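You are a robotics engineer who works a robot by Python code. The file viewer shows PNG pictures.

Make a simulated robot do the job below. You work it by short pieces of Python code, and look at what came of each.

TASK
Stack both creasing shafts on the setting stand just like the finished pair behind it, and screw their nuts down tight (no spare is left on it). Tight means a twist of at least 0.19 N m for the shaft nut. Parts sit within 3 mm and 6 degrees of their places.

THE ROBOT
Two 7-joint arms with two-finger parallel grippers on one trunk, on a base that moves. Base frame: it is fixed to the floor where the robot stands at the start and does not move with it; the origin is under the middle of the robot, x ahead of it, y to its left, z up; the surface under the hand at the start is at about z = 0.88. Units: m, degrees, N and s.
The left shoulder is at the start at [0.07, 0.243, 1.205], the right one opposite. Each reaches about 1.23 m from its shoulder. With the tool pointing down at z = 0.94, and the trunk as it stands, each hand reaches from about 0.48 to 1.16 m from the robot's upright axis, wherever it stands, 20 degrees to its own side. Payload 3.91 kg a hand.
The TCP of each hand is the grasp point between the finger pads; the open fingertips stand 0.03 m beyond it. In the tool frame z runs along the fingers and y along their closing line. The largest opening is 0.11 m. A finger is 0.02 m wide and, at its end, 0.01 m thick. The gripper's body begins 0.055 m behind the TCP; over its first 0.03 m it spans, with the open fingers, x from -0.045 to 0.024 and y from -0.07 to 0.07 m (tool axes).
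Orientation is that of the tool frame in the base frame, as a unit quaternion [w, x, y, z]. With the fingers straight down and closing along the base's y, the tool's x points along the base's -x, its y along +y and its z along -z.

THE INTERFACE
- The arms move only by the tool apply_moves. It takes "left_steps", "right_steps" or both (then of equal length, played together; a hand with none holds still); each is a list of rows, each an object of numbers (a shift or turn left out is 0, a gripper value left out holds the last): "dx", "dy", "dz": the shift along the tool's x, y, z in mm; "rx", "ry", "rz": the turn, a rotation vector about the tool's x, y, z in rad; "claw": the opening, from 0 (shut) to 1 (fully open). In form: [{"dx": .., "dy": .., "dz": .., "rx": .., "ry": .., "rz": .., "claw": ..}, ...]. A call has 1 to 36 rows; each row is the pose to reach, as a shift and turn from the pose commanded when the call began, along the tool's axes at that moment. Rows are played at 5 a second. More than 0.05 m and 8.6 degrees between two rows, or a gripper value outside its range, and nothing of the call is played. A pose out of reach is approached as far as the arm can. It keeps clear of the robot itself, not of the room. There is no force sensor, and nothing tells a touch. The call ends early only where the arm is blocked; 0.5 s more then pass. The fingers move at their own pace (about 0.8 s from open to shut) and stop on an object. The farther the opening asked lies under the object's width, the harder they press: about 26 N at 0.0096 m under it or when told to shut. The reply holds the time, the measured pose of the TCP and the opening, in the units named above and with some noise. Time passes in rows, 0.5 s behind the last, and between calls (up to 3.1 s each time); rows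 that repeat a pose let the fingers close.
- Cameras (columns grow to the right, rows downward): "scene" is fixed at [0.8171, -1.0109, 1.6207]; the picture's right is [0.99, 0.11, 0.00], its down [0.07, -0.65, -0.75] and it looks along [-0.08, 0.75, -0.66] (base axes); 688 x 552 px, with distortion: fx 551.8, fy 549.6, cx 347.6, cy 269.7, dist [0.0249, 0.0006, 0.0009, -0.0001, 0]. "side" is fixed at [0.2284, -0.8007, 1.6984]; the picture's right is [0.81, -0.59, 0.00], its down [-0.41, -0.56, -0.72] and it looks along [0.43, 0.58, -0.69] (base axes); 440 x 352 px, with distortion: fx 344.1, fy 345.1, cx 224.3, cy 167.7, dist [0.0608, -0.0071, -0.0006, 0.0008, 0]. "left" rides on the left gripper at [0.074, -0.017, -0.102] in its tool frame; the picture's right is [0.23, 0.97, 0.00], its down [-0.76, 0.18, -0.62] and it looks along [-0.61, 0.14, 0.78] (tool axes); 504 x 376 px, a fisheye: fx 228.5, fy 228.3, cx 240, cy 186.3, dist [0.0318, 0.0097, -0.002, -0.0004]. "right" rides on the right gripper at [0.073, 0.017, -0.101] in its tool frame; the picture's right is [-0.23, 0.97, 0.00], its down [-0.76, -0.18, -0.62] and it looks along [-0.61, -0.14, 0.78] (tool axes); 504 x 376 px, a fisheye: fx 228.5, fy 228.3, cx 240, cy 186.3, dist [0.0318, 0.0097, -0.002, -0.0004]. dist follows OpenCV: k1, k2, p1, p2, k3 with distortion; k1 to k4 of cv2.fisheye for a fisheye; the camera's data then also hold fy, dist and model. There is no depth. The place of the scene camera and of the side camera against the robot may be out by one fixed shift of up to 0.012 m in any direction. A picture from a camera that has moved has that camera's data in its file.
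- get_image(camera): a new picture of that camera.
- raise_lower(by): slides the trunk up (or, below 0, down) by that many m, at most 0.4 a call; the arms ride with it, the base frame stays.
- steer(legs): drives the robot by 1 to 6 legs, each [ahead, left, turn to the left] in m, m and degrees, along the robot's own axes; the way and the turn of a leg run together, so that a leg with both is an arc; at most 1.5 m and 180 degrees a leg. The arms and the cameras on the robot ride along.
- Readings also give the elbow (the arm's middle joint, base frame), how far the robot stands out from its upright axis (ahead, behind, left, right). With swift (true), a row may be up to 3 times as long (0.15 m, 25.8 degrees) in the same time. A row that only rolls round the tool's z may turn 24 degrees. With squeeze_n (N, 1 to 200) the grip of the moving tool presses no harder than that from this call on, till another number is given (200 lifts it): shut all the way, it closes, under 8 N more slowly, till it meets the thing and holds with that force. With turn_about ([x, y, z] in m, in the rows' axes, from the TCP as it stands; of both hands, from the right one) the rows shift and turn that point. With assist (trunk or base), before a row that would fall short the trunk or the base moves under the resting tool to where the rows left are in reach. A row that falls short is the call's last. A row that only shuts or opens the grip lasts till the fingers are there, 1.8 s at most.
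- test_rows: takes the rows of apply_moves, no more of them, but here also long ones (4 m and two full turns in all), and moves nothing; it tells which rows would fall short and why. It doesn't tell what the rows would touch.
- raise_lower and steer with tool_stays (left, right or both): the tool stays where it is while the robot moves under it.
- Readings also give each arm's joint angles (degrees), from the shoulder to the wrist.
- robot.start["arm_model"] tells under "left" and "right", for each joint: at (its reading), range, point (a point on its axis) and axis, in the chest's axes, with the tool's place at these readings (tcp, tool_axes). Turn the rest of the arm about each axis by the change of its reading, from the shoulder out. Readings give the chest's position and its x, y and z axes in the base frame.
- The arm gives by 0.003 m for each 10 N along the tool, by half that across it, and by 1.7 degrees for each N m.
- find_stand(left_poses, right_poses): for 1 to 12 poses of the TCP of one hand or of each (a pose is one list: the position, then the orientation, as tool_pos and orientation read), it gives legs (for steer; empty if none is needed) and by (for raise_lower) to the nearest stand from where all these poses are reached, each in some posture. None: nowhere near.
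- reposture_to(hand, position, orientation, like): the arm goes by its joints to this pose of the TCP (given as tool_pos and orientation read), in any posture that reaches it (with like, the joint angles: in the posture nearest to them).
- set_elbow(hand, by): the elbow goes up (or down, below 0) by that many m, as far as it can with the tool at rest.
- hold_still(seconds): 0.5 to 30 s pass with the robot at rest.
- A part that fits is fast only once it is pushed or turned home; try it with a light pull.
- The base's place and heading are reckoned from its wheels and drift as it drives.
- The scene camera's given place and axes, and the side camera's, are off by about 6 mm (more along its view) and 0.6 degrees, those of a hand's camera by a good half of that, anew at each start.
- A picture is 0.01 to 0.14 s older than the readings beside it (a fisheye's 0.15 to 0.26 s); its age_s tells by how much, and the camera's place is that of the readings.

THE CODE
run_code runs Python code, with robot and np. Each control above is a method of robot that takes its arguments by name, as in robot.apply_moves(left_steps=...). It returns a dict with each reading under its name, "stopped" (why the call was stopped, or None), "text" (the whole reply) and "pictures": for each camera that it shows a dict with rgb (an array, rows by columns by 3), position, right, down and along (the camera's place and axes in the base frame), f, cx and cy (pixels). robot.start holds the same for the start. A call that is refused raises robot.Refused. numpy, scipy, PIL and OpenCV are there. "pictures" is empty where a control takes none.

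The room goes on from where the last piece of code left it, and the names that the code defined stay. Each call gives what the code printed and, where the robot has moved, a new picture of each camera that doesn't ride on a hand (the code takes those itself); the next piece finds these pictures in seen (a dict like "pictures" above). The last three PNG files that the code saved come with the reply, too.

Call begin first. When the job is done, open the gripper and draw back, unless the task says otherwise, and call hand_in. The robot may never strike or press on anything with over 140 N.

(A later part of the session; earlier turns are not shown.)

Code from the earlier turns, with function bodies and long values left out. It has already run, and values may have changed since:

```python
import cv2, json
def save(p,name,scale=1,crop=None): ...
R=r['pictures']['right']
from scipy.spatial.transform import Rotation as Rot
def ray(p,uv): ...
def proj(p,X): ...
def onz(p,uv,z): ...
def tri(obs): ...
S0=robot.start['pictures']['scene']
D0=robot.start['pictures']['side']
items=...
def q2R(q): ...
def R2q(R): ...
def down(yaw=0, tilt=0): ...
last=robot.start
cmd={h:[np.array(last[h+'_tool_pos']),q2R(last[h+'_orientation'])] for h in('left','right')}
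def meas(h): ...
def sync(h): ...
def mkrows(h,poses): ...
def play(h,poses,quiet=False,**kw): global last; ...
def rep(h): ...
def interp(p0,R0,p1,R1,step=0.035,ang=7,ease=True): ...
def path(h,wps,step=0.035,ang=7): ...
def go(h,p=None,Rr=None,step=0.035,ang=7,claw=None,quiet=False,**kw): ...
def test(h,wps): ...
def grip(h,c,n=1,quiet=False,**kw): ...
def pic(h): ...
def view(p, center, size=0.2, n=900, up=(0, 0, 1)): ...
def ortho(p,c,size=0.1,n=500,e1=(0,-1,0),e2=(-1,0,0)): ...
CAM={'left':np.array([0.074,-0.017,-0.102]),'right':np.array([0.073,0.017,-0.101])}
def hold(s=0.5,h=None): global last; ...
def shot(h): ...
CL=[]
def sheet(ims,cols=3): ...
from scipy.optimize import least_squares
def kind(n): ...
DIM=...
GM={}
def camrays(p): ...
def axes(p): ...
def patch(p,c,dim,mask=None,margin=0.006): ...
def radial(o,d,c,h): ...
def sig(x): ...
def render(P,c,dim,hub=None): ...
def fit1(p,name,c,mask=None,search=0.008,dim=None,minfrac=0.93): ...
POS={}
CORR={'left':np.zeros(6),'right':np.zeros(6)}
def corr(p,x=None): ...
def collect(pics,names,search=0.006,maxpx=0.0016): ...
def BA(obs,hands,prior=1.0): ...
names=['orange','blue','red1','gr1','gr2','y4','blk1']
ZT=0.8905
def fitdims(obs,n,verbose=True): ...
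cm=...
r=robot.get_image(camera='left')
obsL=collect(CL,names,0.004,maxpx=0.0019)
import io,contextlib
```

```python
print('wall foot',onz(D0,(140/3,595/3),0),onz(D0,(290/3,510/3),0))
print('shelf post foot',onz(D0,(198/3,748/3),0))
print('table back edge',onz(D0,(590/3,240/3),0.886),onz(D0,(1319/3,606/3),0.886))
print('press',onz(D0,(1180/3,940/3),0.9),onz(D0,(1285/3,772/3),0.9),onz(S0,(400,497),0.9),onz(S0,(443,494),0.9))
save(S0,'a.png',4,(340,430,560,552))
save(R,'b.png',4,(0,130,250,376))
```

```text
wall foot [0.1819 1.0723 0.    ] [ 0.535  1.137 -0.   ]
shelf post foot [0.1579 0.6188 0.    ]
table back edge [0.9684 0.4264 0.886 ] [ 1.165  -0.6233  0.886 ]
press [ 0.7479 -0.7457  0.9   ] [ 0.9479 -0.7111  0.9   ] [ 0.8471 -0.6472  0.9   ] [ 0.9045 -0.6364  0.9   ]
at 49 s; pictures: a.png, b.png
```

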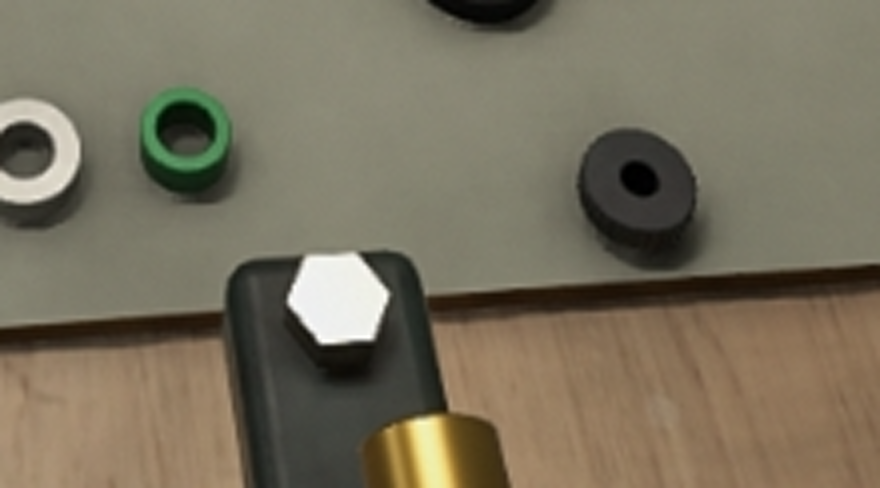

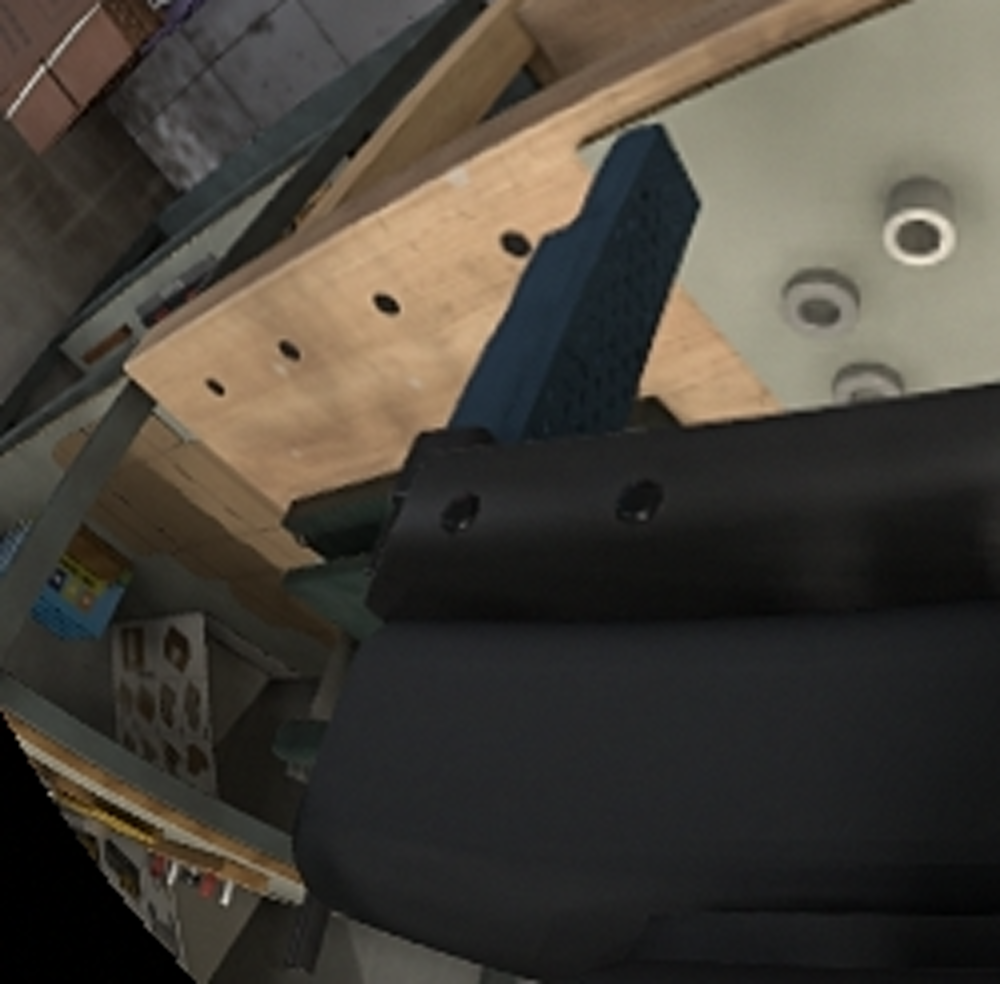

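```python
go('left',(0.72,0.15,1.25),down(10))
sync('right')
go('right',(0.52,-0.50,1.15),down(-35,-35));B1=shot('right');print(last['right_elbow'])
go('right',(0.66,-0.42,1.16),down(-60,-35));B2=shot('right');print(last['right_elbow'])
save(B1['rgb'][::-1,::-1].copy(),'a.png',2);save(B2['rgb'][::-1,::-1].copy(),'b.png',2)
```

```text
left t 51.1 pos [0.7204 0.1528 1.2494] err mm [ 0.4  2.8 -0.6] rot err [-0.09 -0.24  0.21] gap 0.1102 J [105.5, 42.4, -82.5, 105.2, -74.3, 103.6, -104.4]
right t 53.8 pos [ 0.5185 -0.4976  1.1523] err mm [-1.5  2.4  2.3] rot err [-0.05  0.01  0.32] gap 0.11 J [1.0, 81.7, 21.1, 141.6, 65.7, -104.6, 75.8]
[0.1026, -0.7807, 1.1299]
right t 56.1 pos [ 0.6557 -0.4173  1.1614] err mm [-4.3  2.7  1.4] rot err [-0.31 -0.18 -0.07] gap 0.11 J [-28.3, 126.9, 31.2, 126.0, 82.1, -84.6, 118.0]
[0.2605, -0.6641, 1.4767]
at 57 s; pictures: scene, side, a.png, b.png
```

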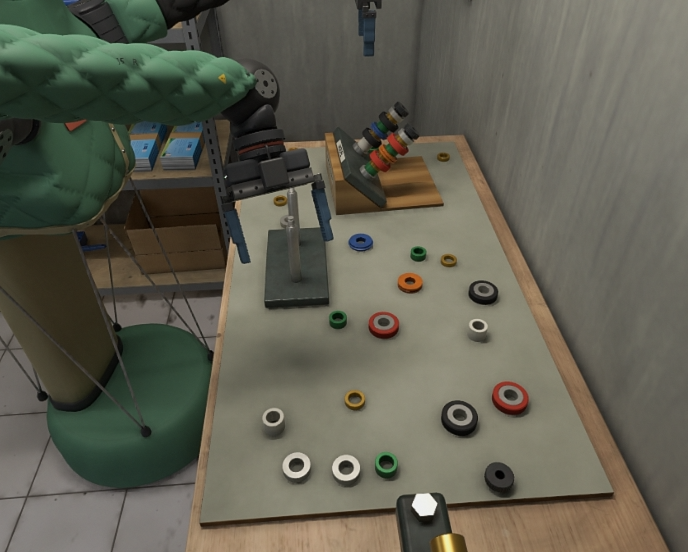

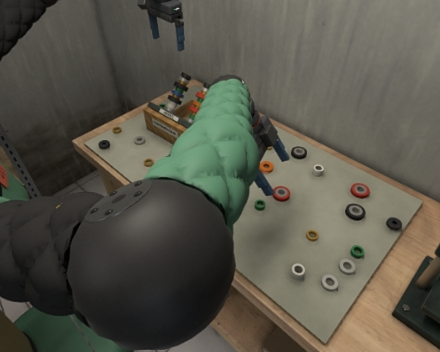

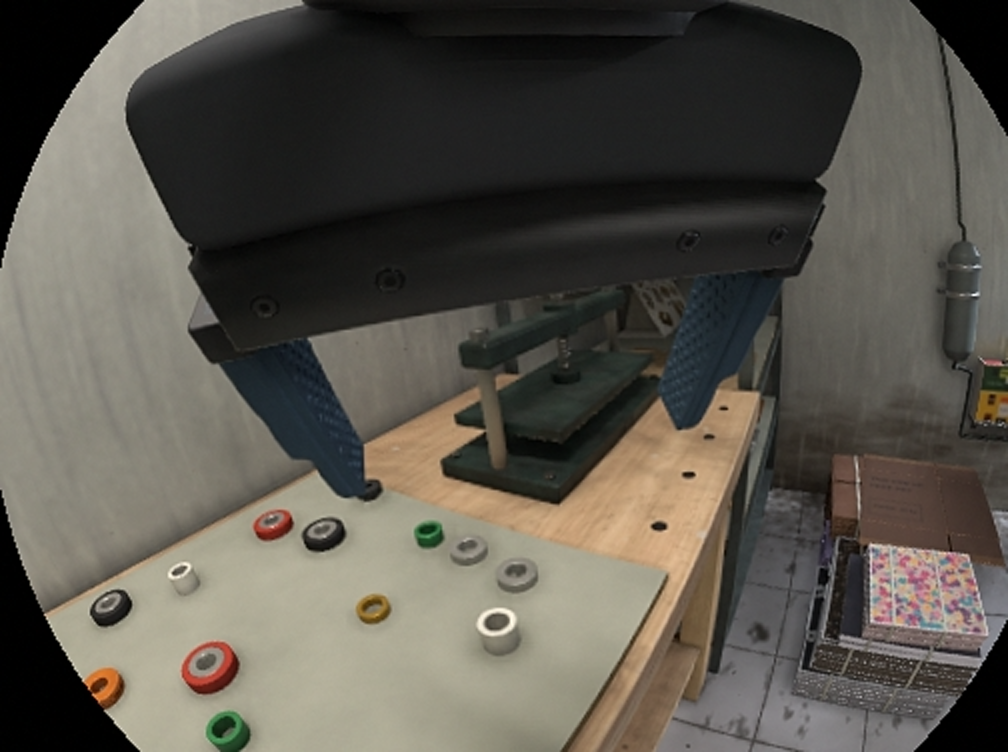

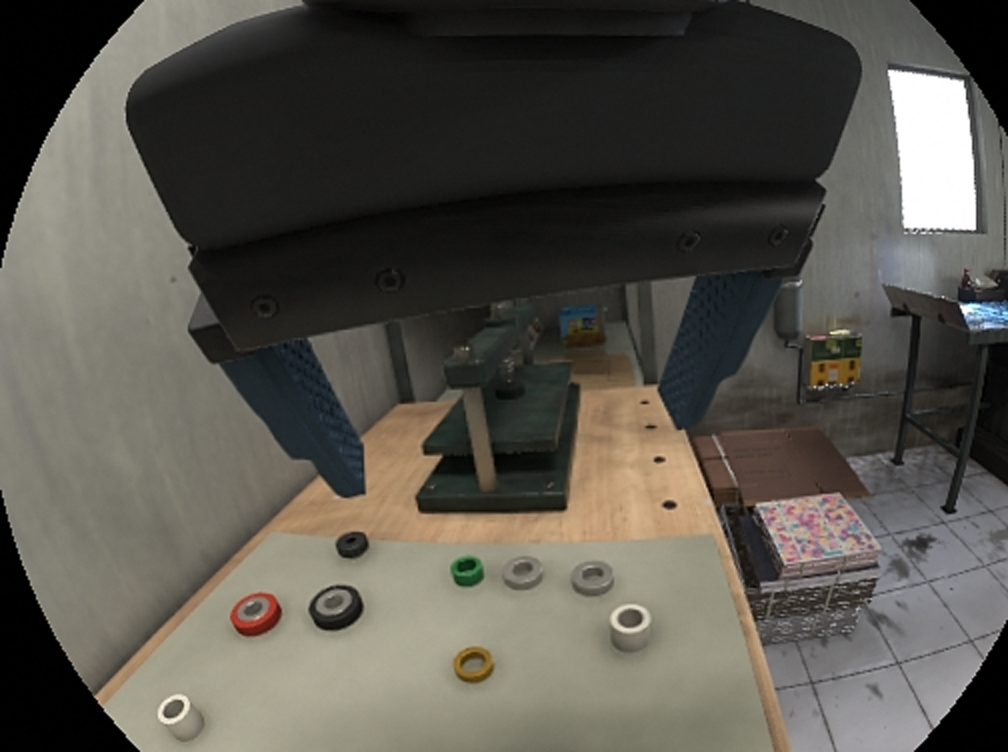

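```python
fl=lambda u,v:(503-u/2,375-v/2)
print('press bolt',tri([(B1,fl(478,332)),(B2,fl(462,351)),(S0,(425,505))]))
go('right',(0.68,-0.38,1.25),down(0,0))
last=robot.reposture_to(hand='right',position=[0.70,-0.35,1.25],orientation=R2q(down(0)),like=[100,45,80,105,75,-103,110]);print(last['text'])
cmd['right']=[np.array([0.70,-0.35,1.25]),down(0)];rep('right')
for k in ['nutB','red2','blk1','blk2','w2','g3','y4']:
    P=POS[k]+[0,0,0.032]
    print(k);test('right',[(P+[0,0,0.2],down(0)),(P,down(0))])
```

```text
press bolt (array([ 0.8611, -0.7516,  1.0916]), [array([ 0.8, -0.3]), array([0.6, 0.6]), array([-2.6,  2.3])])
right t 59.9 pos [ 0.6794 -0.3807  1.2507] err mm [-0.6 -0.7  0.7] rot err [-0.   -0.11  0.23] gap 0.11 J [-32.7, 123.5, 45.4, 109.6, 118.3, -87.1, 40.4]
time: 61.4
left_tool_pos: [0.7199, 0.1534, 1.2498]
left_orientation: [0.002, -0.089, 0.996, 0.0]
left_finger_gap: 0.1102
left_joint angles: [105.8, 42.4, -82.6, 105.4, -74.2, 103.6, -104.1]
left_elbow: [0.4796, 0.5785, 1.3163]
right_tool_pos: [0.6995, -0.3506, 1.2508]
right_orientation: [-0.002, -0.001, 1.0, 0.002]
right_finger_gap: 0.11
right_joint angles: [-25.9, 134.9, 31.8, 107.5, 127.5, -76.6, 35.5]
right_elbow: [0.2706, -0.6126, 1.5371]
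trunk travel left (down, up): [-0.641, 0.299]
robot x, y, heading: [0.0012, 0.001, 0.1]
stands out: [0.779, 0.27, 0.664, 0.714]
chest position: [0.0114, -0.0013, 1.1952]
chest axes: [[1.0, -0.0001, -0.0089], [0.0001, 1.0, 0.0009], [0.0089, -0.0009, 1.0]]
right t 61.4 pos [ 0.6995 -0.3506  1.2508] err mm [-0.5 -0.6  0.8] rot err [0.23 0.23 0.11] gap 0.11 J [-25.9, 134.9, 31.8, 107.5, 127.5, -76.6, 35.5]
nutB
right hand would fall short: row 2 (row 2: joint 1, 2 at its end (1 is at the shoulder); short by 0.071 m and 0.0 degrees; another posture of the arm reaches the last pose; with assist the robot looks for a place from which the rows are in reach)
red2
right hand would fall short: row 2 (row 2: joint 1, 2 at its end (1 is at the shoulder); short by 0.171 m and 0.0 degrees; another posture of the arm reaches the last pose; with assist the robot looks for a place from which the rows are in reach)
blk1
right hand would fall short: row 1, 2 (row 1: joint 1, 2 at its end (1 is at the shoulder); short by 0.057 m and 0.0 degrees; another posture of the arm reaches the last pose; with assist the robot looks for a place from which the rows are in reach)
blk2
every row is in reach
w2
every row is in reach
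g3
every row is in reach
y4
right hand would fall short: row 1, 2 (row 1: joint 1, 2 at its end (1 is at the shoulder); short by 0.062 m and 0.0 degrees; another posture of the arm reaches the last pose; with assist the robot looks for a place from which the rows are in reach)
at 61 s; pictures: scene, side
```

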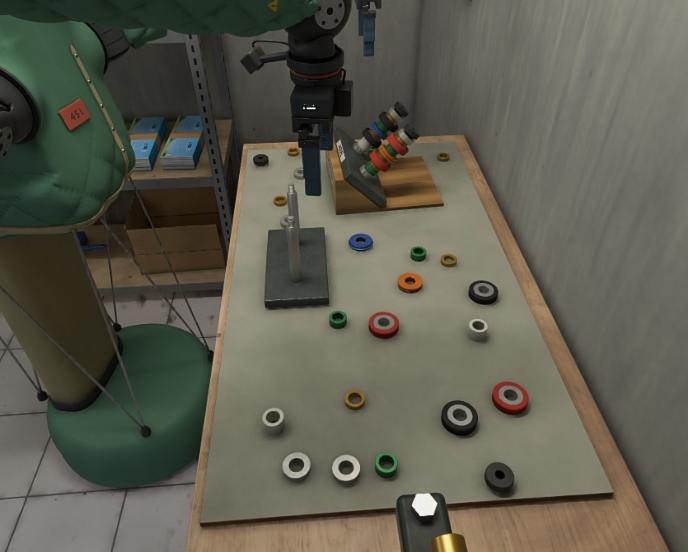

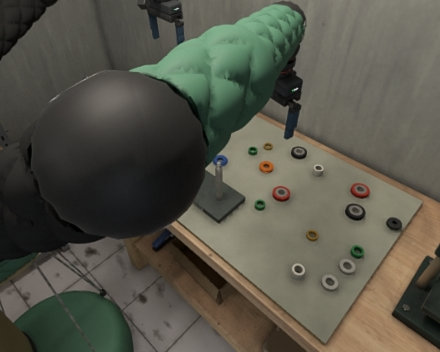

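```python
AM=robot.start['arm_model']
def fk(h,J,st=None):
    st=st or last
    m=AM[h];Rm=np.eye(3);t=np.zeros(3);pts=[]
    for a,j,pt,ax in zip(m['at'],J,m['point'],m['axis']):
        pt=np.array(pt);pts.append(Rm@pt+t)
        Q=Rot.from_rotvec(np.array(ax)/np.linalg.norm(ax)*np.radians(j-a)).as_matrix()
        t=Rm@(pt-Q@pt)+t;Rm=Rm@Q
    pts.append(Rm@np.array(m['tcp'])+t)
    C=np.array(st['chest axes']).T
    return np.array(pts)@C.T+st['chest position'],Rot.from_matrix(C@Rm@np.array(m['tool_axes']).T)
def ik(h,P,Rr,J0,w=2e-5):
    rg=np.array(AM[h]['range']);J0=np.clip(np.array(J0,float),rg[:,0]+1,rg[:,1]-1)
    def f(J):
        pts,Rm=fk(h,J);return np.r_[pts[-1]-P,(Rm*Rr.inv()).as_rotvec()*0.2,(J-J0)*w]
    r=least_squares(f,J0,bounds=(rg[:,0],rg[:,1]));return r.x,np.linalg.norm(r.fun[:6])
Jc=np.array(last['right_joint angles']);print(fk('right',Jc)[0])
Jt,e=ik('right',np.array([0.70,-0.35,1.25]),down(0),[105,50,-80,107,105,-103,60]);print(Jt,e,fk('right',Jt)[0][3])
for t in np.linspace(0,1,9): q=fk('right',Jc+(Jt-Jc)*t)[0];print(q[-1],q[3])
```

```text
[[ 0.0713 -0.153   1.1963]
 [ 0.0713 -0.2396  1.1966]
 [ 0.1213 -0.3543  1.2999]
 [ 0.2727 -0.608   1.5395]
 [ 0.4204 -0.5383  1.5255]
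 [ 0.6892 -0.3459  1.4485]
 [ 0.6896 -0.3458  1.3936]
 [ 0.6904 -0.3458  1.2586]]
[ 104.3371   59.4964  -81.2303  106.4187  103.5629 -107.8348   49.6433] 1.4009849051925886e-06 [ 0.3666 -0.6868  1.2788]
[ 0.6904 -0.3458  1.2586] [ 0.2727 -0.608   1.5395]
[ 0.641  -0.4905  1.2963] [ 0.1603 -0.6727  1.5102]
[ 0.5868 -0.5913  1.2859] [ 0.0804 -0.7239  1.44  ]
[ 0.557  -0.6399  1.242 ] [ 0.0472 -0.7594  1.3486]
[ 0.563  -0.6369  1.192 ] [ 0.0643 -0.778   1.2598]
[ 0.5978 -0.5908  1.1612] [ 0.1242 -0.7791  1.1966]
[ 0.6429 -0.5162  1.1626] [ 0.2096 -0.7634  1.1758]
[ 0.6803 -0.4304  1.1951] [ 0.2981 -0.7319  1.2044]
[ 0.7  -0.35  1.25] [ 0.3666 -0.6868  1.2788]
at 61 s; pictures: none, as the robot has not moved
```

```python
go('right',(0.49,-0.50,1.22),down(0));Jc=np.array(last['right_joint angles']);print(last['right_elbow'])
Pt=np.array([0.50,-0.46,1.22])
Jt,e=ik('right',Pt,down(0),[100,82,-78,132,100,-105,45]);print(Jt,e,fk('right',Jt)[0][3])
for t in np.linspace(0,1,9): q=fk('right',Jc+(Jt-Jc)*t)[0];print(q[-1],q[3])
```

```text
right t 63.7 pos [ 0.4936 -0.4976  1.2206] err mm [3.6 2.4 0.6] rot err [0.23 0.23 0.11] gap 0.11 J [15.4, 104.4, 4.4, 127.0, 113.3, -96.8, 36.9]
[0.0714, -0.7706, 1.3391]
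[ 102.6398   84.0068  -75.7961  127.5696  108.2451 -110.0801   47.0121] 1.281440928199116e-06 [ 0.1573 -0.776   1.2277]
[ 0.4837 -0.4942  1.2277] [ 0.0683 -0.765   1.3407]
[ 0.4742 -0.5089  1.2211] [ 0.0546 -0.7719  1.3112]
[ 0.4692 -0.5159  1.2132] [ 0.0508 -0.7773  1.2819]
[ 0.4688 -0.5161  1.206 ] [ 0.0561 -0.7809  1.2552]
[ 0.4722 -0.5104  1.201 ] [ 0.0693 -0.7829  1.2336]
[ 0.4784 -0.5003  1.1995] [ 0.0885 -0.7833  1.2191]
[ 0.486  -0.4874  1.2021] [ 0.1112 -0.7822  1.213 ]
[ 0.4935 -0.4734  1.209 ] [ 0.1351 -0.7798  1.2158]
[ 0.5  -0.46  1.22] [ 0.1573 -0.776   1.2277]
at 64 s; pictures: scene, side
```

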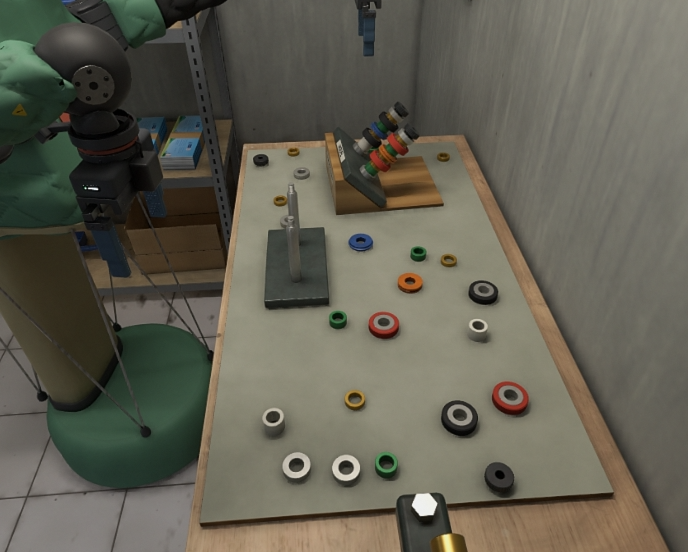

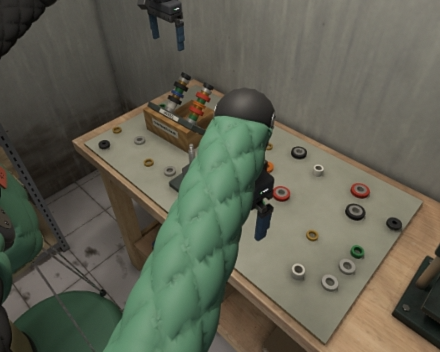

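```python
last=robot.reposture_to(hand='right',position=Pt.tolist(),orientation=R2q(down(0)),like=Jt.tolist());print(last['stopped'])
cmd['right']=[Pt.copy(),down(0)];rep('right')
go('right',(0.62,-0.38,1.18),down(0));print(last['right_elbow'])
for k in ['nutB','red2','blk1','blk2','w2','g3','y4','nutA','y1']:
    P=POS[k]+[0,0,0.032]
    print(k,end=' ');test('right',[(P+[0,0,0.2],down(0)),(P,down(0))])
```

```text
None
right t 69.9 pos [ 0.4999 -0.4579  1.2205] err mm [-0.1  2.1  0.5] rot err [ 0.23  0.34 -0.23] gap 0.11 J [96.2, 84.3, -67.8, 128.7, 109.0, -111.1, 48.3]
right t 71.5 pos [ 0.619  -0.3776  1.1803] err mm [-1.   2.4  0.3] rot err [ 0.23  0.34 -0.23] gap 0.11 J [94.4, 69.3, -73.7, 120.4, 101.8, -106.4, 53.3]
[0.2942, -0.7398, 1.2283]
nutB every row is in reach
red2 every row is in reach
blk1 every row is in reach
blk2 every row is in reach
w2 every row is in reach
g3 every row is in reach
y4 every row is in reach
nutA every row is in reach
y1 every row is in reach
at 72 s; pictures: scene, side
```

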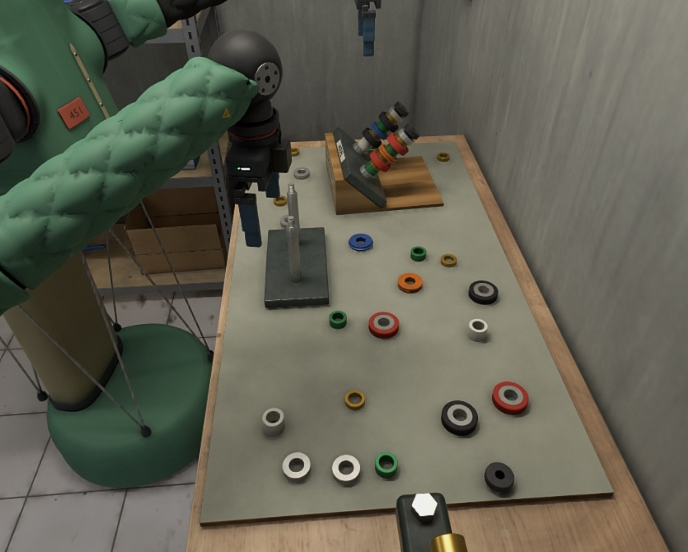

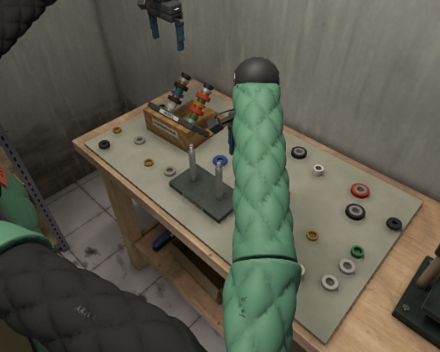

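```python
CR=[]
for P,y,t in [((0.80,-0.30,1.14),-60,0),((0.82,-0.27,1.02),-60,0),((0.83,-0.24,1.02),0,0),((0.85,-0.26,1.02),0,-20),((0.84,-0.28,1.02),50,15),((0.84,-0.30,1.02),100,0),((0.86,-0.30,1.02),150,0),((0.88,-0.40,1.04),180,-10),((0.93,-0.40,1.04),90,0),((0.96,-0.48,1.02),10,0),((0.94,-0.54,1.02),-30,0),((0.76,-0.54,1.02),-60,0),((0.72,-0.53,1.02),10,0)]:
    t_=robot.test_rows(right_steps=mkrows('right',[(P,down(y,t))]))
    if 'every row' not in t_['text']: print(y,t,t_['text']);continue
    go('right',P,down(y,t),quiet=True);p=shot('right');p['cmdp']=np.array(P);p['cmdR']=down(y,t);CR.append(p);print(last['right_elbow'],last['right_joint angles'])
go('right',(0.70,-0.45,1.14),down(10))
save(sheet([p['rgb'] for p in CR],4),'a.png')
```

```text
[0.4336, -0.6423, 1.2303] [94.0, 51.0, -80.2, 98.8, 94.2, -101.8, 108.3]
[0.4531, -0.6225, 1.1846] [87.3, 48.7, -83.9, 98.3, 88.4, -93.8, 109.3]
[0.4741, -0.6047, 1.1835] [87.9, 45.5, -84.5, 96.6, 88.6, -93.9, 50.9]
[0.4458, -0.6386, 1.1805] [87.0, 50.3, -84.7, 103.4, 72.6, -81.0, 53.8]
[0.4912, -0.5808, 1.2086] [91.6, 42.8, -90.6, 89.9, 90.1, -105.1, -2.9]
[0.4523, -0.6308, 1.1967] [90.2, 49.2, -87.4, 94.6, 89.8, -92.6, -54.8]
[0.4612, -0.6193, 1.1915] [88.1, 47.7, -85.3, 91.4, 88.6, -92.9, -106.3]
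[0.4547, -0.6217, 1.2014] [89.6, 48.5, -85.5, 79.7, 94.1, -102.2, -148.0]
[0.4663, -0.6114, 1.2034] [89.8, 47.0, -85.4, 76.6, 88.7, -93.6, -60.5]
[0.4669, -0.6145, 1.1951] [89.3, 47.1, -86.0, 67.0, 88.0, -92.3, 9.8]
[0.4366, -0.6398, 1.193] [88.6, 51.1, -84.9, 67.2, 87.4, -92.9, 45.9]
[0.2873, -0.7377, 1.1896] [84.1, 69.9, -81.4, 97.7, 88.4, -93.1, 87.6]
[0.2611, -0.7503, 1.1881] [84.9, 73.2, -82.0, 103.9, 89.0, -93.1, 20.5]
right t 109.3 pos [ 0.6976 -0.4477  1.1378] err mm [-2.4  2.3 -2.2] rot err [ 0.    0.   -0.02] gap 0.11 J [92.2, 69.2, -77.5, 109.3, 95.3, -103.2, 30.8]
at 109 s; pictures: scene, side
```

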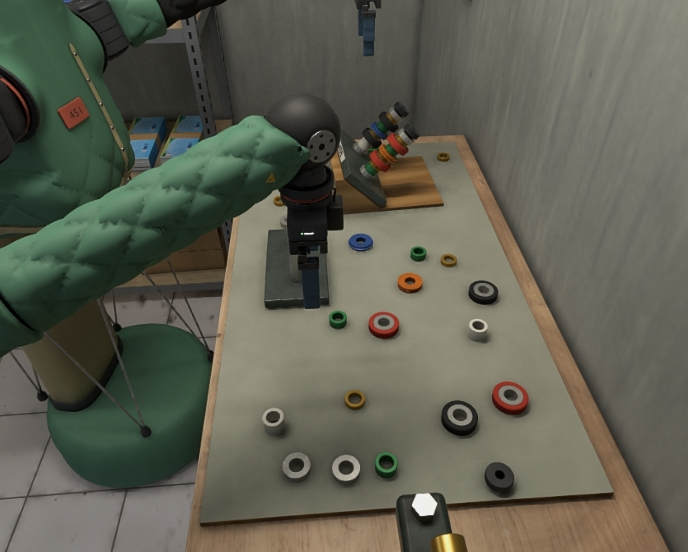

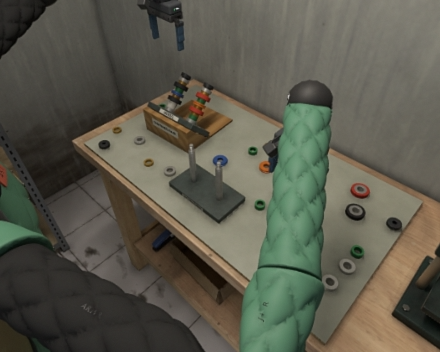

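```python
m=np.zeros((376,504),np.uint8)
cv2.fillPoly(m,[np.array([(60,376),(70,320),(90,275),(100,235),(110,235),(130,184),(155,158),(169,157),(179,178),(166,232),(250,220),(346,203),(318,152),(318,124),(338,124),(365,147),(394,192),(408,194),(414,245),(430,280),(450,376)])],1)
GM['right']=m>0
# refresh first guesses with the scene camera's offset
off=np.mean([POS[n][:2]-onz(S0,items[n],ZT+DIM[kind(n)][2])[:2] for n in names],0);print(off)
for k,v in items.items():
    if k not in names: POS[k][:2]=onz(S0,v,ZT+DIM[kind(k)][2])[:2]+off
alln=list(items)
obsR=collect(CR,alln,0.008,0.0015);res=BA(obsR,['right'])
obsR=collect(CR,alln,0.004,0.0015);res=BA(obsR,['right'])
for i,p in enumerate(CR): print(i,[(o[1],tuple(np.round(res[j],1).tolist())) for j,o in enumerate(obsR) if o[0] is p])
ims=[]
for p in CR:
    a=p['rgb'].copy()
    for o in obsR:
        if o[0] is p: cv2.drawMarker(a,tuple(np.round(o[2]).astype(int).tolist()),(255,0,255),cv2.MARKER_CROSS,7)
    ims.append(a[:260])
save(sheet(ims[1:],3),'a.png')
```

```text
[-0.0054 -0.0035]
right mm [-0.5274 -1.8052 -9.6109] deg [ 0.2999  0.3561 -0.0029] sd [0.6745 0.8849 0.5713]
blk1 [ 0.9808 -0.2329  0.8991] zb 0.8921 4 rms px 0.34
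blk2 [ 0.9271 -0.517   0.8849] zb 0.8779 2 rms px 0.50
blue [ 0.7371 -0.0998  0.8966] zb 0.8911 1 rms px 0.00
g3 [ 0.6946 -0.6211  0.8967] zb 0.8907 1 rms px 0.00
g4 [ 0.7647 -0.6145  0.9005] zb 0.8945 2 rms px 0.27
gr1 [ 0.8585 -0.1296  0.8989] zb 0.8909 1 rms px 0.00
gr2 [ 0.7169 -0.3317  0.9004] zb 0.8924 4 rms px 0.66
gr3 [ 0.8193 -0.6039  0.9005] zb 0.8925 3 rms px 0.44
nutB [ 0.989  -0.6281  0.8659] zb 0.8569 2 rms px 0.73
orange [ 0.843  -0.2182  0.8983] zb 0.8928 7 rms px 0.30
red1 [ 0.7991 -0.3358  0.9003] zb 0.8933 6 rms px 0.47
red2 [ 1.0001 -0.4708  0.9088] zb 0.9018 2 rms px 0.28
w1 [ 0.9618 -0.3364  0.9053] zb 0.8933 5 rms px 0.39
w2 [ 0.6486 -0.5556  0.9042] zb 0.8922 2 rms px 0.31
y4 [ 0.9196 -0.1409  0.8961] zb 0.8921 3 rms px 0.31
y5 [ 0.7647 -0.4984  0.8972] zb 0.8932 3 rms px 0.44
right mm [-0.8134 -1.9415 -9.7891] deg [ 0.3892  0.3161 -0.0481] sd [0.692  0.9184 0.6289]
blk1 [ 0.9806 -0.233   0.8996] zb 0.8926 4 rms px 0.34
blk2 [ 0.9279 -0.5174  0.8829] zb 0.8759 2 rms px 0.51
blue [ 0.7372 -0.0991  0.8971] zb 0.8916 1 rms px 0.00
g3 [ 0.6946 -0.6206  0.8965] zb 0.8905 1 rms px 0.00
g4 [ 0.7646 -0.6149  0.8995] zb 0.8935 2 rms px 0.14
gr1 [ 0.8585 -0.1297  0.8988] zb 0.8908 1 rms px 0.00
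gr2 [ 0.717  -0.3315  0.9004] zb 0.8924 4 rms px 0.70
gr3 [ 0.8194 -0.6037  0.9009] zb 0.8929 3 rms px 0.34
nutB [ 0.9824 -0.6192  0.8978] zb 0.8888 2 rms px 0.25
orange [ 0.843  -0.2181  0.8982] zb 0.8927 7 rms px 0.35
red1 [ 0.7989 -0.3357  0.9003] zb 0.8933 6 rms px 0.48
red2 [ 1.0007 -0.4708  0.9075] zb 0.9005 2 rms px 0.26
w1 [ 0.9618 -0.3365  0.9058] zb 0.8938 5 rms px 0.43
w2 [ 0.6487 -0.5555  0.9045] zb 0.8925 2 rms px 0.29
y4 [ 0.9195 -0.1411  0.8965] zb 0.8925 3 rms px 0.30
y5 [ 0.7646 -0.4983  0.8974] zb 0.8934 3 rms px 0.47
0 []
1 [('y4', (-0.1, 0.5)), ('orange', (0.2, 0.8)), ('blk1', (-0.6, 0.5)), ('gr2', (0.9, 0.5)), ('red1', (0.5, 0.1))]
2 [('orange', (0.4, -0.3)), ('gr2', (0.1, -0.5)), ('red1', (0.6, -0.6))]
3 [('gr1', (-0.0, 0.0)), ('y4', (0.4, -0.2)), ('orange', (0.1, -0.0)), ('blk1', (-0.0, -0.3)), ('w1', (0.0, -0.1)), ('red1', (-0.4, -0.1))]
4 [('blue', (-0.0, -0.0)), ('orange', (-0.1, -0.7)), ('red1', (-0.7, -0.9))]
5 [('orange', (-0.0, -0.1)), ('w1', (-0.6, 0.0)), ('gr2', (-0.0, -0.3)), ('red1', (-0.4, 0.4))]
6 [('y4', (-0.1, 0.0)), ('orange', (-0.4, 0.3)), ('blk1', (-0.2, 0.4)), ('y5', (-0.2, -0.1))]
7 [('orange', (0.1, 0.0)), ('blk1', (-0.2, -0.2)), ('w1', (-0.1, 0.2)), ('red1', (-0.0, 0.2)), ('gr3', (0.6, 0.0))]
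8 [('w1', (-0.1, 0.0)), ('red2', (0.1, 0.3))]
9 [('w1', (-0.3, -1.1)), ('red2', (-0.4, -0.0)), ('blk2', (-0.2, -0.7)), ('nutB', (-0.0, -0.4))]
10 [('blk2', (0.7, 0.2)), ('g4', (0.1, -0.1)), ('gr3', (0.5, -0.2)), ('nutB', (0.2, 0.3))]
11 [('y5', (-0.5, 0.5)), ('w2', (0.1, 0.5)), ('g4', (-0.1, 0.2)), ('gr3', (-0.1, 0.1))]
12 [('gr2', (1.6, -0.1)), ('y5', (0.9, 0.1)), ('w2', (0.2, -0.2)), ('g3', (0.0, 0.0))]
at 109 s; pictures: a.png
```

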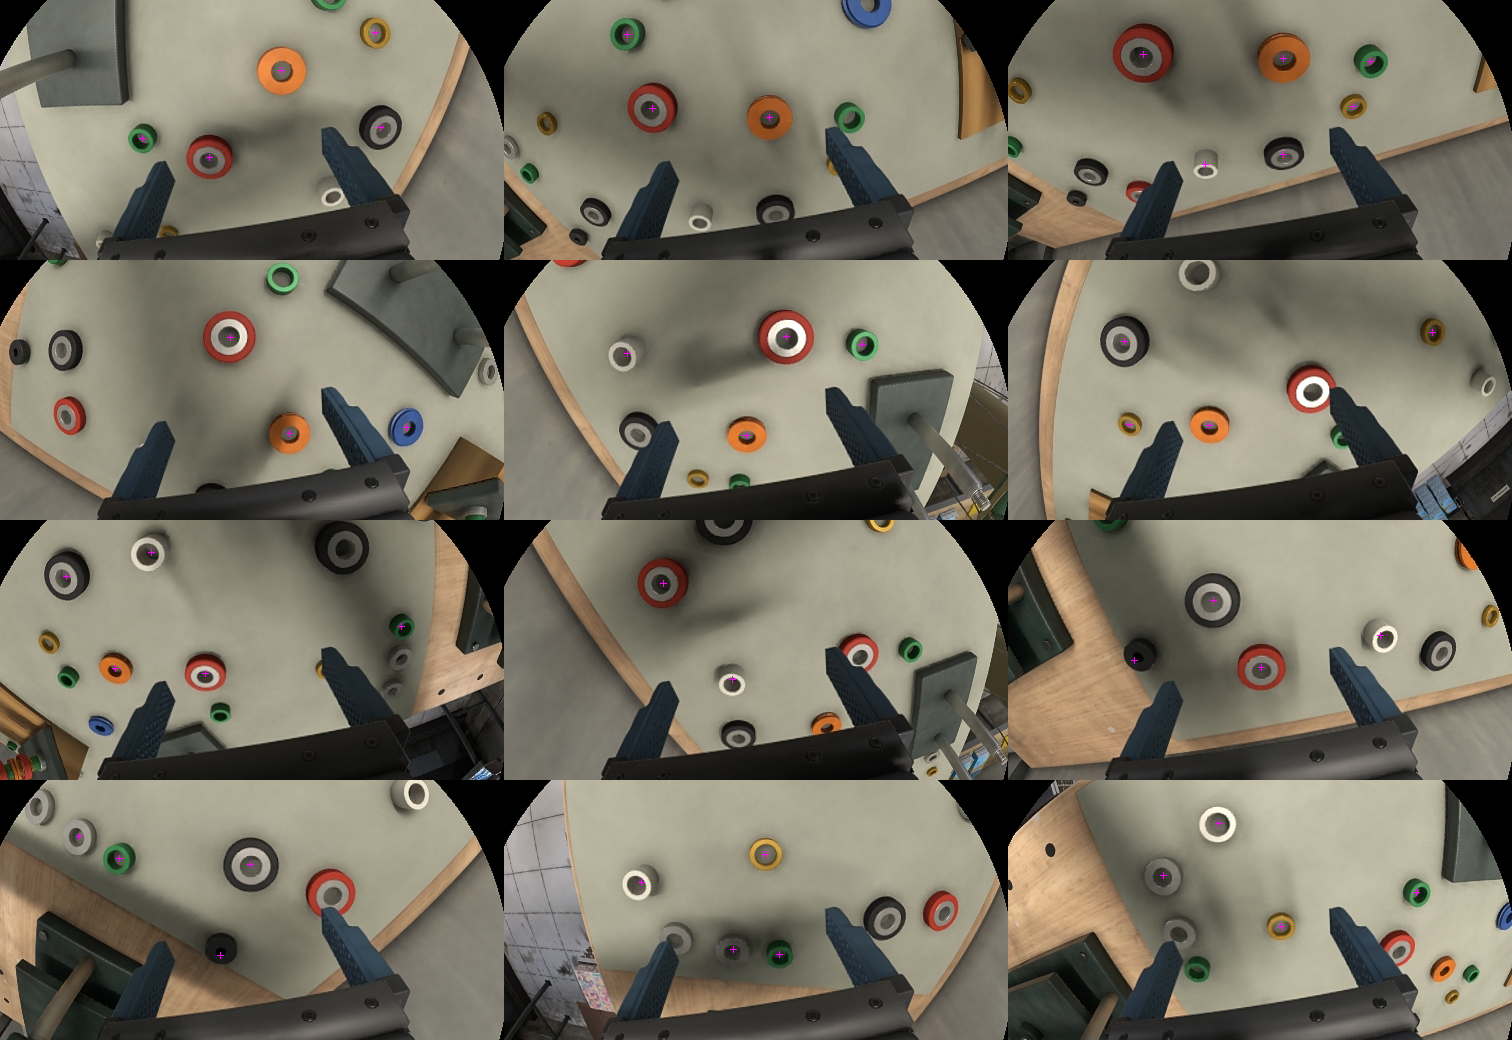

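```python
ZT=0.892
for k in POS: POS[k][2]=ZT
SH={'L':np.array([0.608,-0.138]),'R':np.array([0.628,-0.245])}
CS=[]
go('right',(0.64,-0.26,1.14),down(10),quiet=True)
for s,y,z in [('R',-60,1.11),('R',10,1.11),('R',100,1.11),('R',170,1.11),('L',170,1.11),('L',100,1.11),('L',10,1.11),('L',-60,1.11)]:
    P=np.r_[SH[s],z]
    go('right',P,down(y),quiet=True);p=shot('right');p['cmdp']=np.array(P);p['cmdR']=down(y);CS.append(p)
go('right',(0.62,-0.19,1.13),down(10))
save(sheet([p['rgb'][:260] for p in CS],3),'a.png')
save(sheet([view(corr(p),np.r_[SH[s],1.04],0.06,360) for p,s in zip(CS,'RRRRLLLL')],4),'b.png')
```

```text
right t 139.8 pos [ 0.6204 -0.1913  1.1311] err mm [ 0.4 -1.3  1.1] rot err [ 0.09  0.24 -0.13] gap 0.11 J [93.6, 52.3, -79.4, 124.1, 99.2, -99.6, 63.0]
at 140 s; pictures: scene, side, a.png, b.png
```

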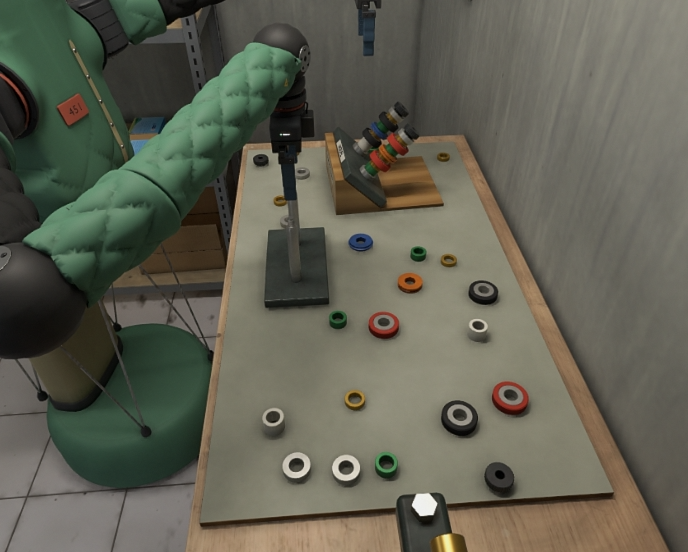

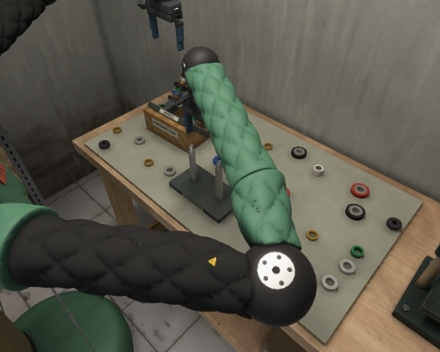

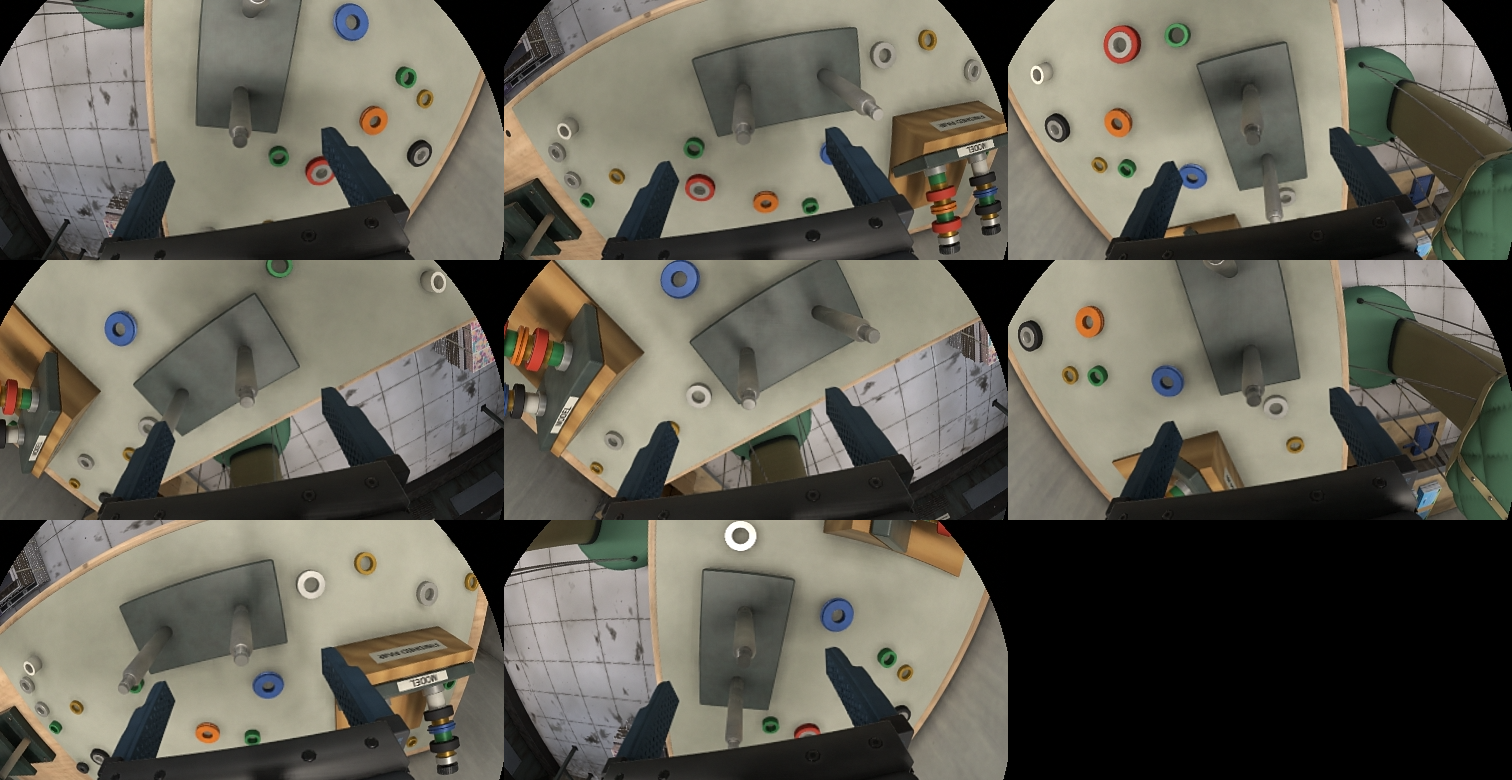

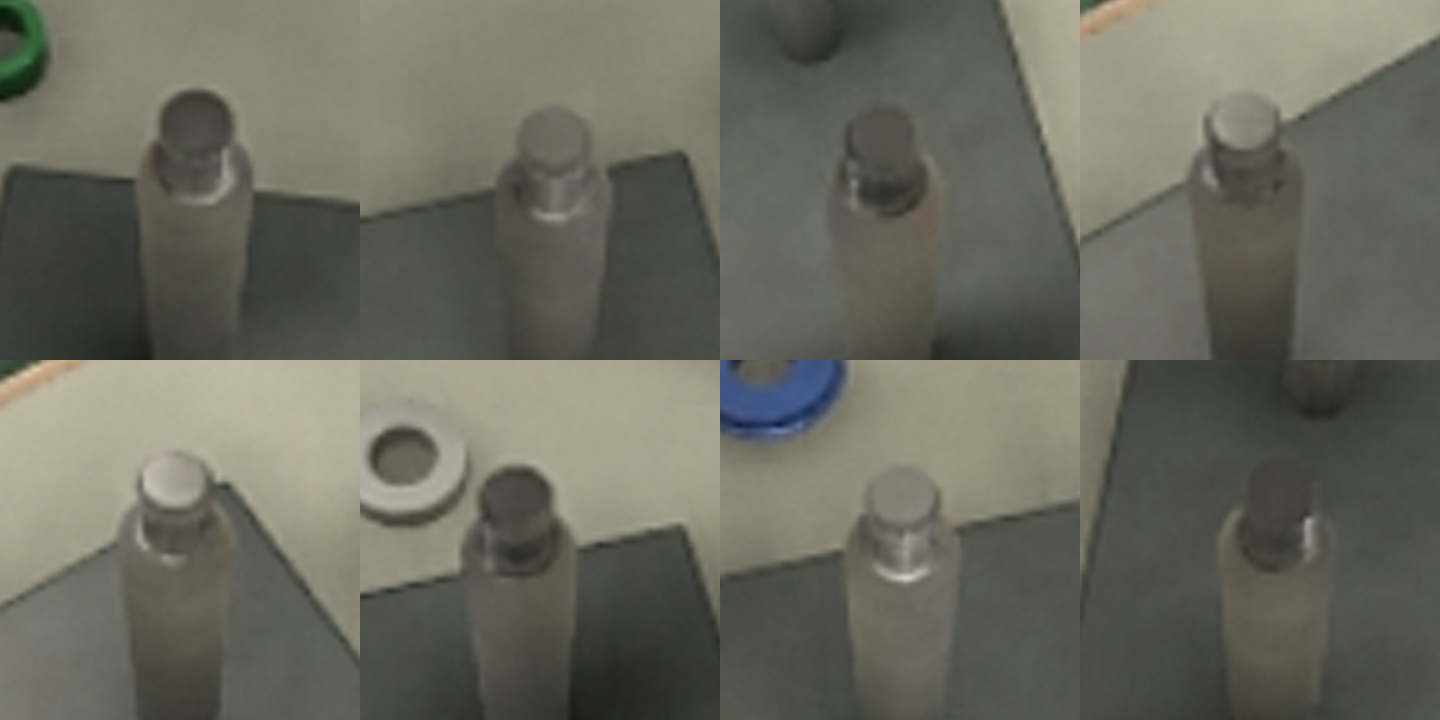

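```python
def unview(p,center,size,n,xy,up=(0,0,1)):
    c=np.array(center,float);a=c-p['position'];a/=np.linalg.norm(a)
    r=np.cross(a,up);r/=np.linalg.norm(r);d=np.cross(a,r)
    g=(np.array(xy,float)-(n-1)/2)/n*size
    return proj(p,c+g[0]*r+g[1]*d)
tips=[(197,121),(554,138),(881,137),(1244,122),(174,482),(516,496),(903,496),(1281,490)]
TIP={}
for s in 'RL':
    o=[(corr(p),unview(corr(p),np.r_[SH[s],1.04],0.06,360,(t[0]%360,t[1]%360))) for p,t,ss in zip(CS,tips,'RRRRLLLL') if ss==s]
    X,e=tri(o);print(s,X,e);TIP[s]=X
print(np.linalg.norm(TIP['L']-TIP['R']),np.degrees(np.arctan2(*(TIP['L']-TIP['R'])[[0,1]])))
obsR=collect(CR+CS,alln,0.004,0.0013)
for n in alln: fitdims(obsR,n)
save(sheet([ortho(corr(p),(0.617,-0.192,0.910),0.26,520,e1=Rot.from_euler('z',10.5,degrees=True).apply([0,-1,0]),e2=Rot.from_euler('z',10.5,degrees=True).apply([-1,0,0])) for p in (CS[1],CS[3],CS[2],CS[7])],2),'a.png')
```

```text
R [ 0.6258 -0.2469  1.0589] [array([-0., -0.]), array([ 0.3, -0.3]), array([-0.9, -0.3]), array([0.3, 0.6])]
L [ 0.6055 -0.1386  1.058 ] [array([0.9, 1. ]), array([-1.5,  0.5]), array([-0.3, -1.5]), array([ 1., -0.])]
0.1101057547743429 -10.59283978404907
gr1 1 [ 15.91  10.4   14.42 -73.61] rms 6.1
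y4 2 [ 15.95  10.37   8.42 848.38] rms 6.3
orange 6 [  23.69   10.54   10.57 -943.18] rms 7.6
blk1 1 [26.49 10.63 14.31 18.7 ] rms 10.2
w1 3 [  16.03   10.67   21.29 -158.47] rms 9.8
gr2 3 [   15.63    10.52    15.44 -1824.41] rms 8.3
red1 5 [26.83 10.75 13.21 18.53] rms 9.8
y5 2 [  15.55   10.81    7.88 -921.65] rms 7.9
red2 2 [27.16 10.6  12.71 18.74] rms 6.9
blk2 2 [27.14 11.   11.88 18.82] rms 8.1
w2 2 [ 16.01  10.76  20.71 894.31] rms 10.9
g3 1 [      20.23       10.46        7.   -5585305.36] rms 5.3
g4 2 [  19.73   10.39   10.47 3794.58] rms 7.4
gr3 2 [ 15.82  10.35  14.69 288.73] rms 6.1
nutB 2 [     16.76      10.37      19.22 7296766.37] rms 9.4
at 140 s; pictures: a.png
```

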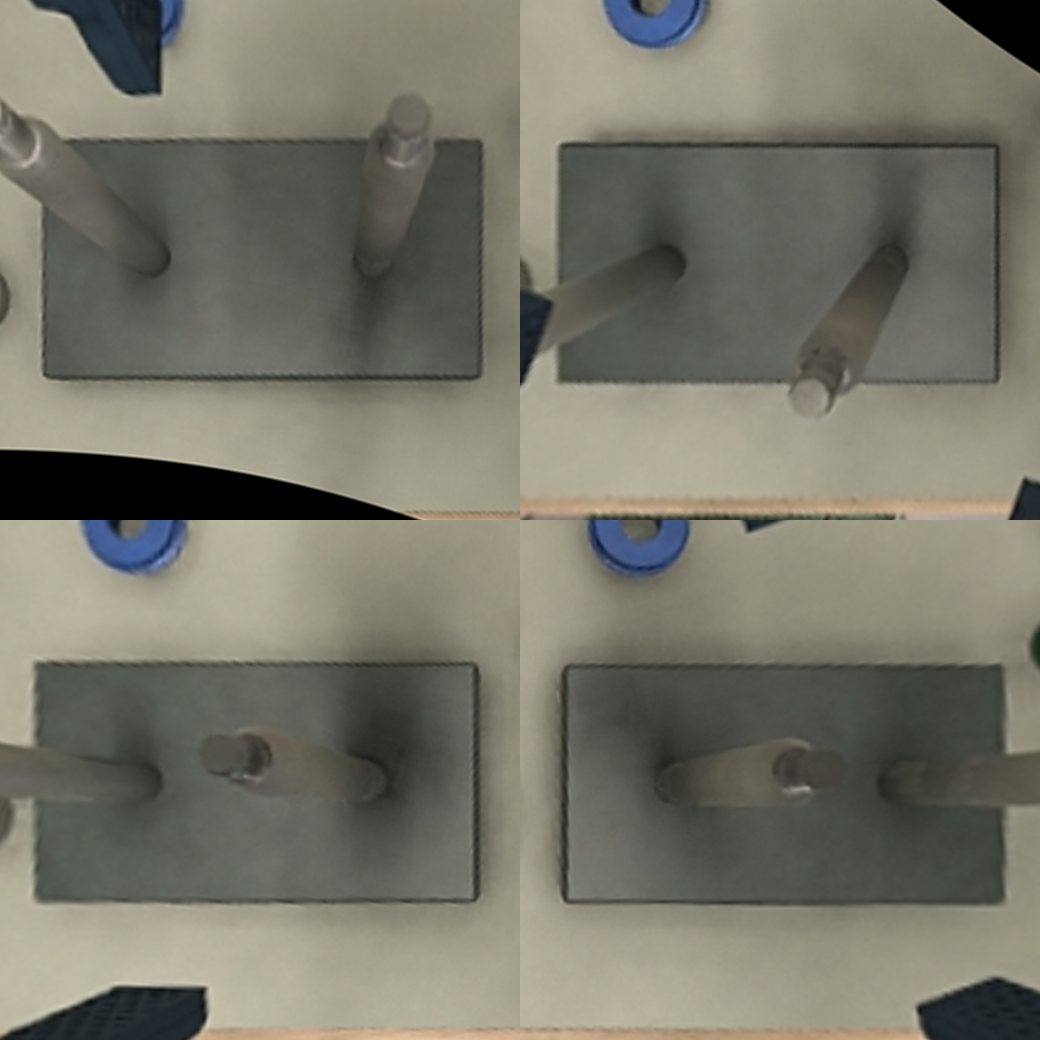

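```python
DIM.update(yel=[0.016,0.0105,0.008],green=[0.016,0.0105,0.014],white=[0.016,0.0105,0.022],roll=[0.027,0.0105,0.014],blue=[0.024,0.0105,0.010],orange=[0.024,0.0105,0.010],steel=[0.02,0.0105,0.012],nut=[0.02,0.006,0.018])
# tool frame in the given camera frame (mean over all views)
TC={}
for h,ps in (('left',CL),('right',CR+CS)):
    t=np.array([axes(p)@(p['tcp']-p['position']) for p in ps]);t2=np.array([axes(p)@(p['cmdp']-p['position']) for p in ps])
    Rm=Rot.concatenate([Rot.from_matrix(axes(p)@p['cmdR'].as_matrix()) for p in ps])
    print(h,t.mean(0)*1e3,t.std(0)*1e3,t2.mean(0)*1e3,t2.std(0)*1e3,np.degrees((Rm*Rm.mean().inv()).as_rotvec()).std(0))
    TC[h]=(t.mean(0),Rm.mean())
def tool_of(p):
    t,Rm=TC[p['hand']];A=axes(p)
    return p['position']+t@A,Rot.from_matrix(A.T)*Rm
go('right',(0.72,-0.44,1.13),down(10),quiet=True)
go('right',(0.72,-0.44,0.935),down(10),claw=0.3)
for z in [0.930,0.926,0.924,0.922,0.920]:
    go('right',(0.72,-0.44,z),quiet=True);p=shot('right');T,Rm=tool_of(p)
    print(z,p['tcp'],T,np.round((T-cmd['right'][0])*1e3,1),np.degrees((Rm*cmd['right'][1].inv()).as_rotvec()))
    if T[2]-z>0.003: break
save(p,'a.png',2)
go('right',(0.72,-0.44,0.96))
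```

```text
left [  0.5518  -3.3595 126.8412] [0.985  1.2378 0.9005] [  0.0645  -4.7601 126.1842] [1.3043 1.2329 1.0632] [0.1024 0.178  0.0773]
right [ -0.2234  -3.609  125.4805] [1.075  0.6908 0.8281] [  0.2146  -3.5691 125.3597] [1.0612 0.7564 1.139 ] [0.1586 0.1252 0.1114]
right t 144.5 pos [ 0.7195 -0.4411  0.9365] err mm [-0.5 -1.1  1.5] rot err [0.09 0.24 0.21] gap 0.0326 J [79.0, 68.0, -84.4, 107.9, 84.4, -86.6, 29.7]
0.93 [ 0.7186 -0.4389  0.9311] [ 0.7196 -0.4396  0.9303] [-0.4  0.4  0.3] [0.0092 0.1865 0.2022]
0.926 [ 0.7199 -0.4384  0.9268] [ 0.721  -0.44    0.9248] [ 1.  -0.  -1.2] [-0.0466  0.1983  0.1155]
0.924 [ 0.7201 -0.4407  0.9244] [ 0.7222 -0.4405  0.9229] [ 2.2 -0.5 -1.1] [0.1365 0.073  0.1151]
0.922 [ 0.7198 -0.4395  0.9222] [ 0.72   -0.4409  0.9211] [ 0.  -0.9 -0.9] [-0.0282  0.0509  0.1499]
0.92 [ 0.7198 -0.4395  0.922 ] [ 0.72   -0.4408  0.9209] [ 0.  -0.8  0.9] [-0.1409 -0.0664  0.15  ]
right t 150.8 pos [ 0.7214 -0.4416  0.9592] err mm [ 1.4 -1.6 -0.8] rot err [0.21 0.25 0.1 ] gap 0.0326 J [79.5, 68.0, -83.0, 108.0, 85.2, -88.3, 29.7]
at 151 s; pictures: scene, side, a.png
```

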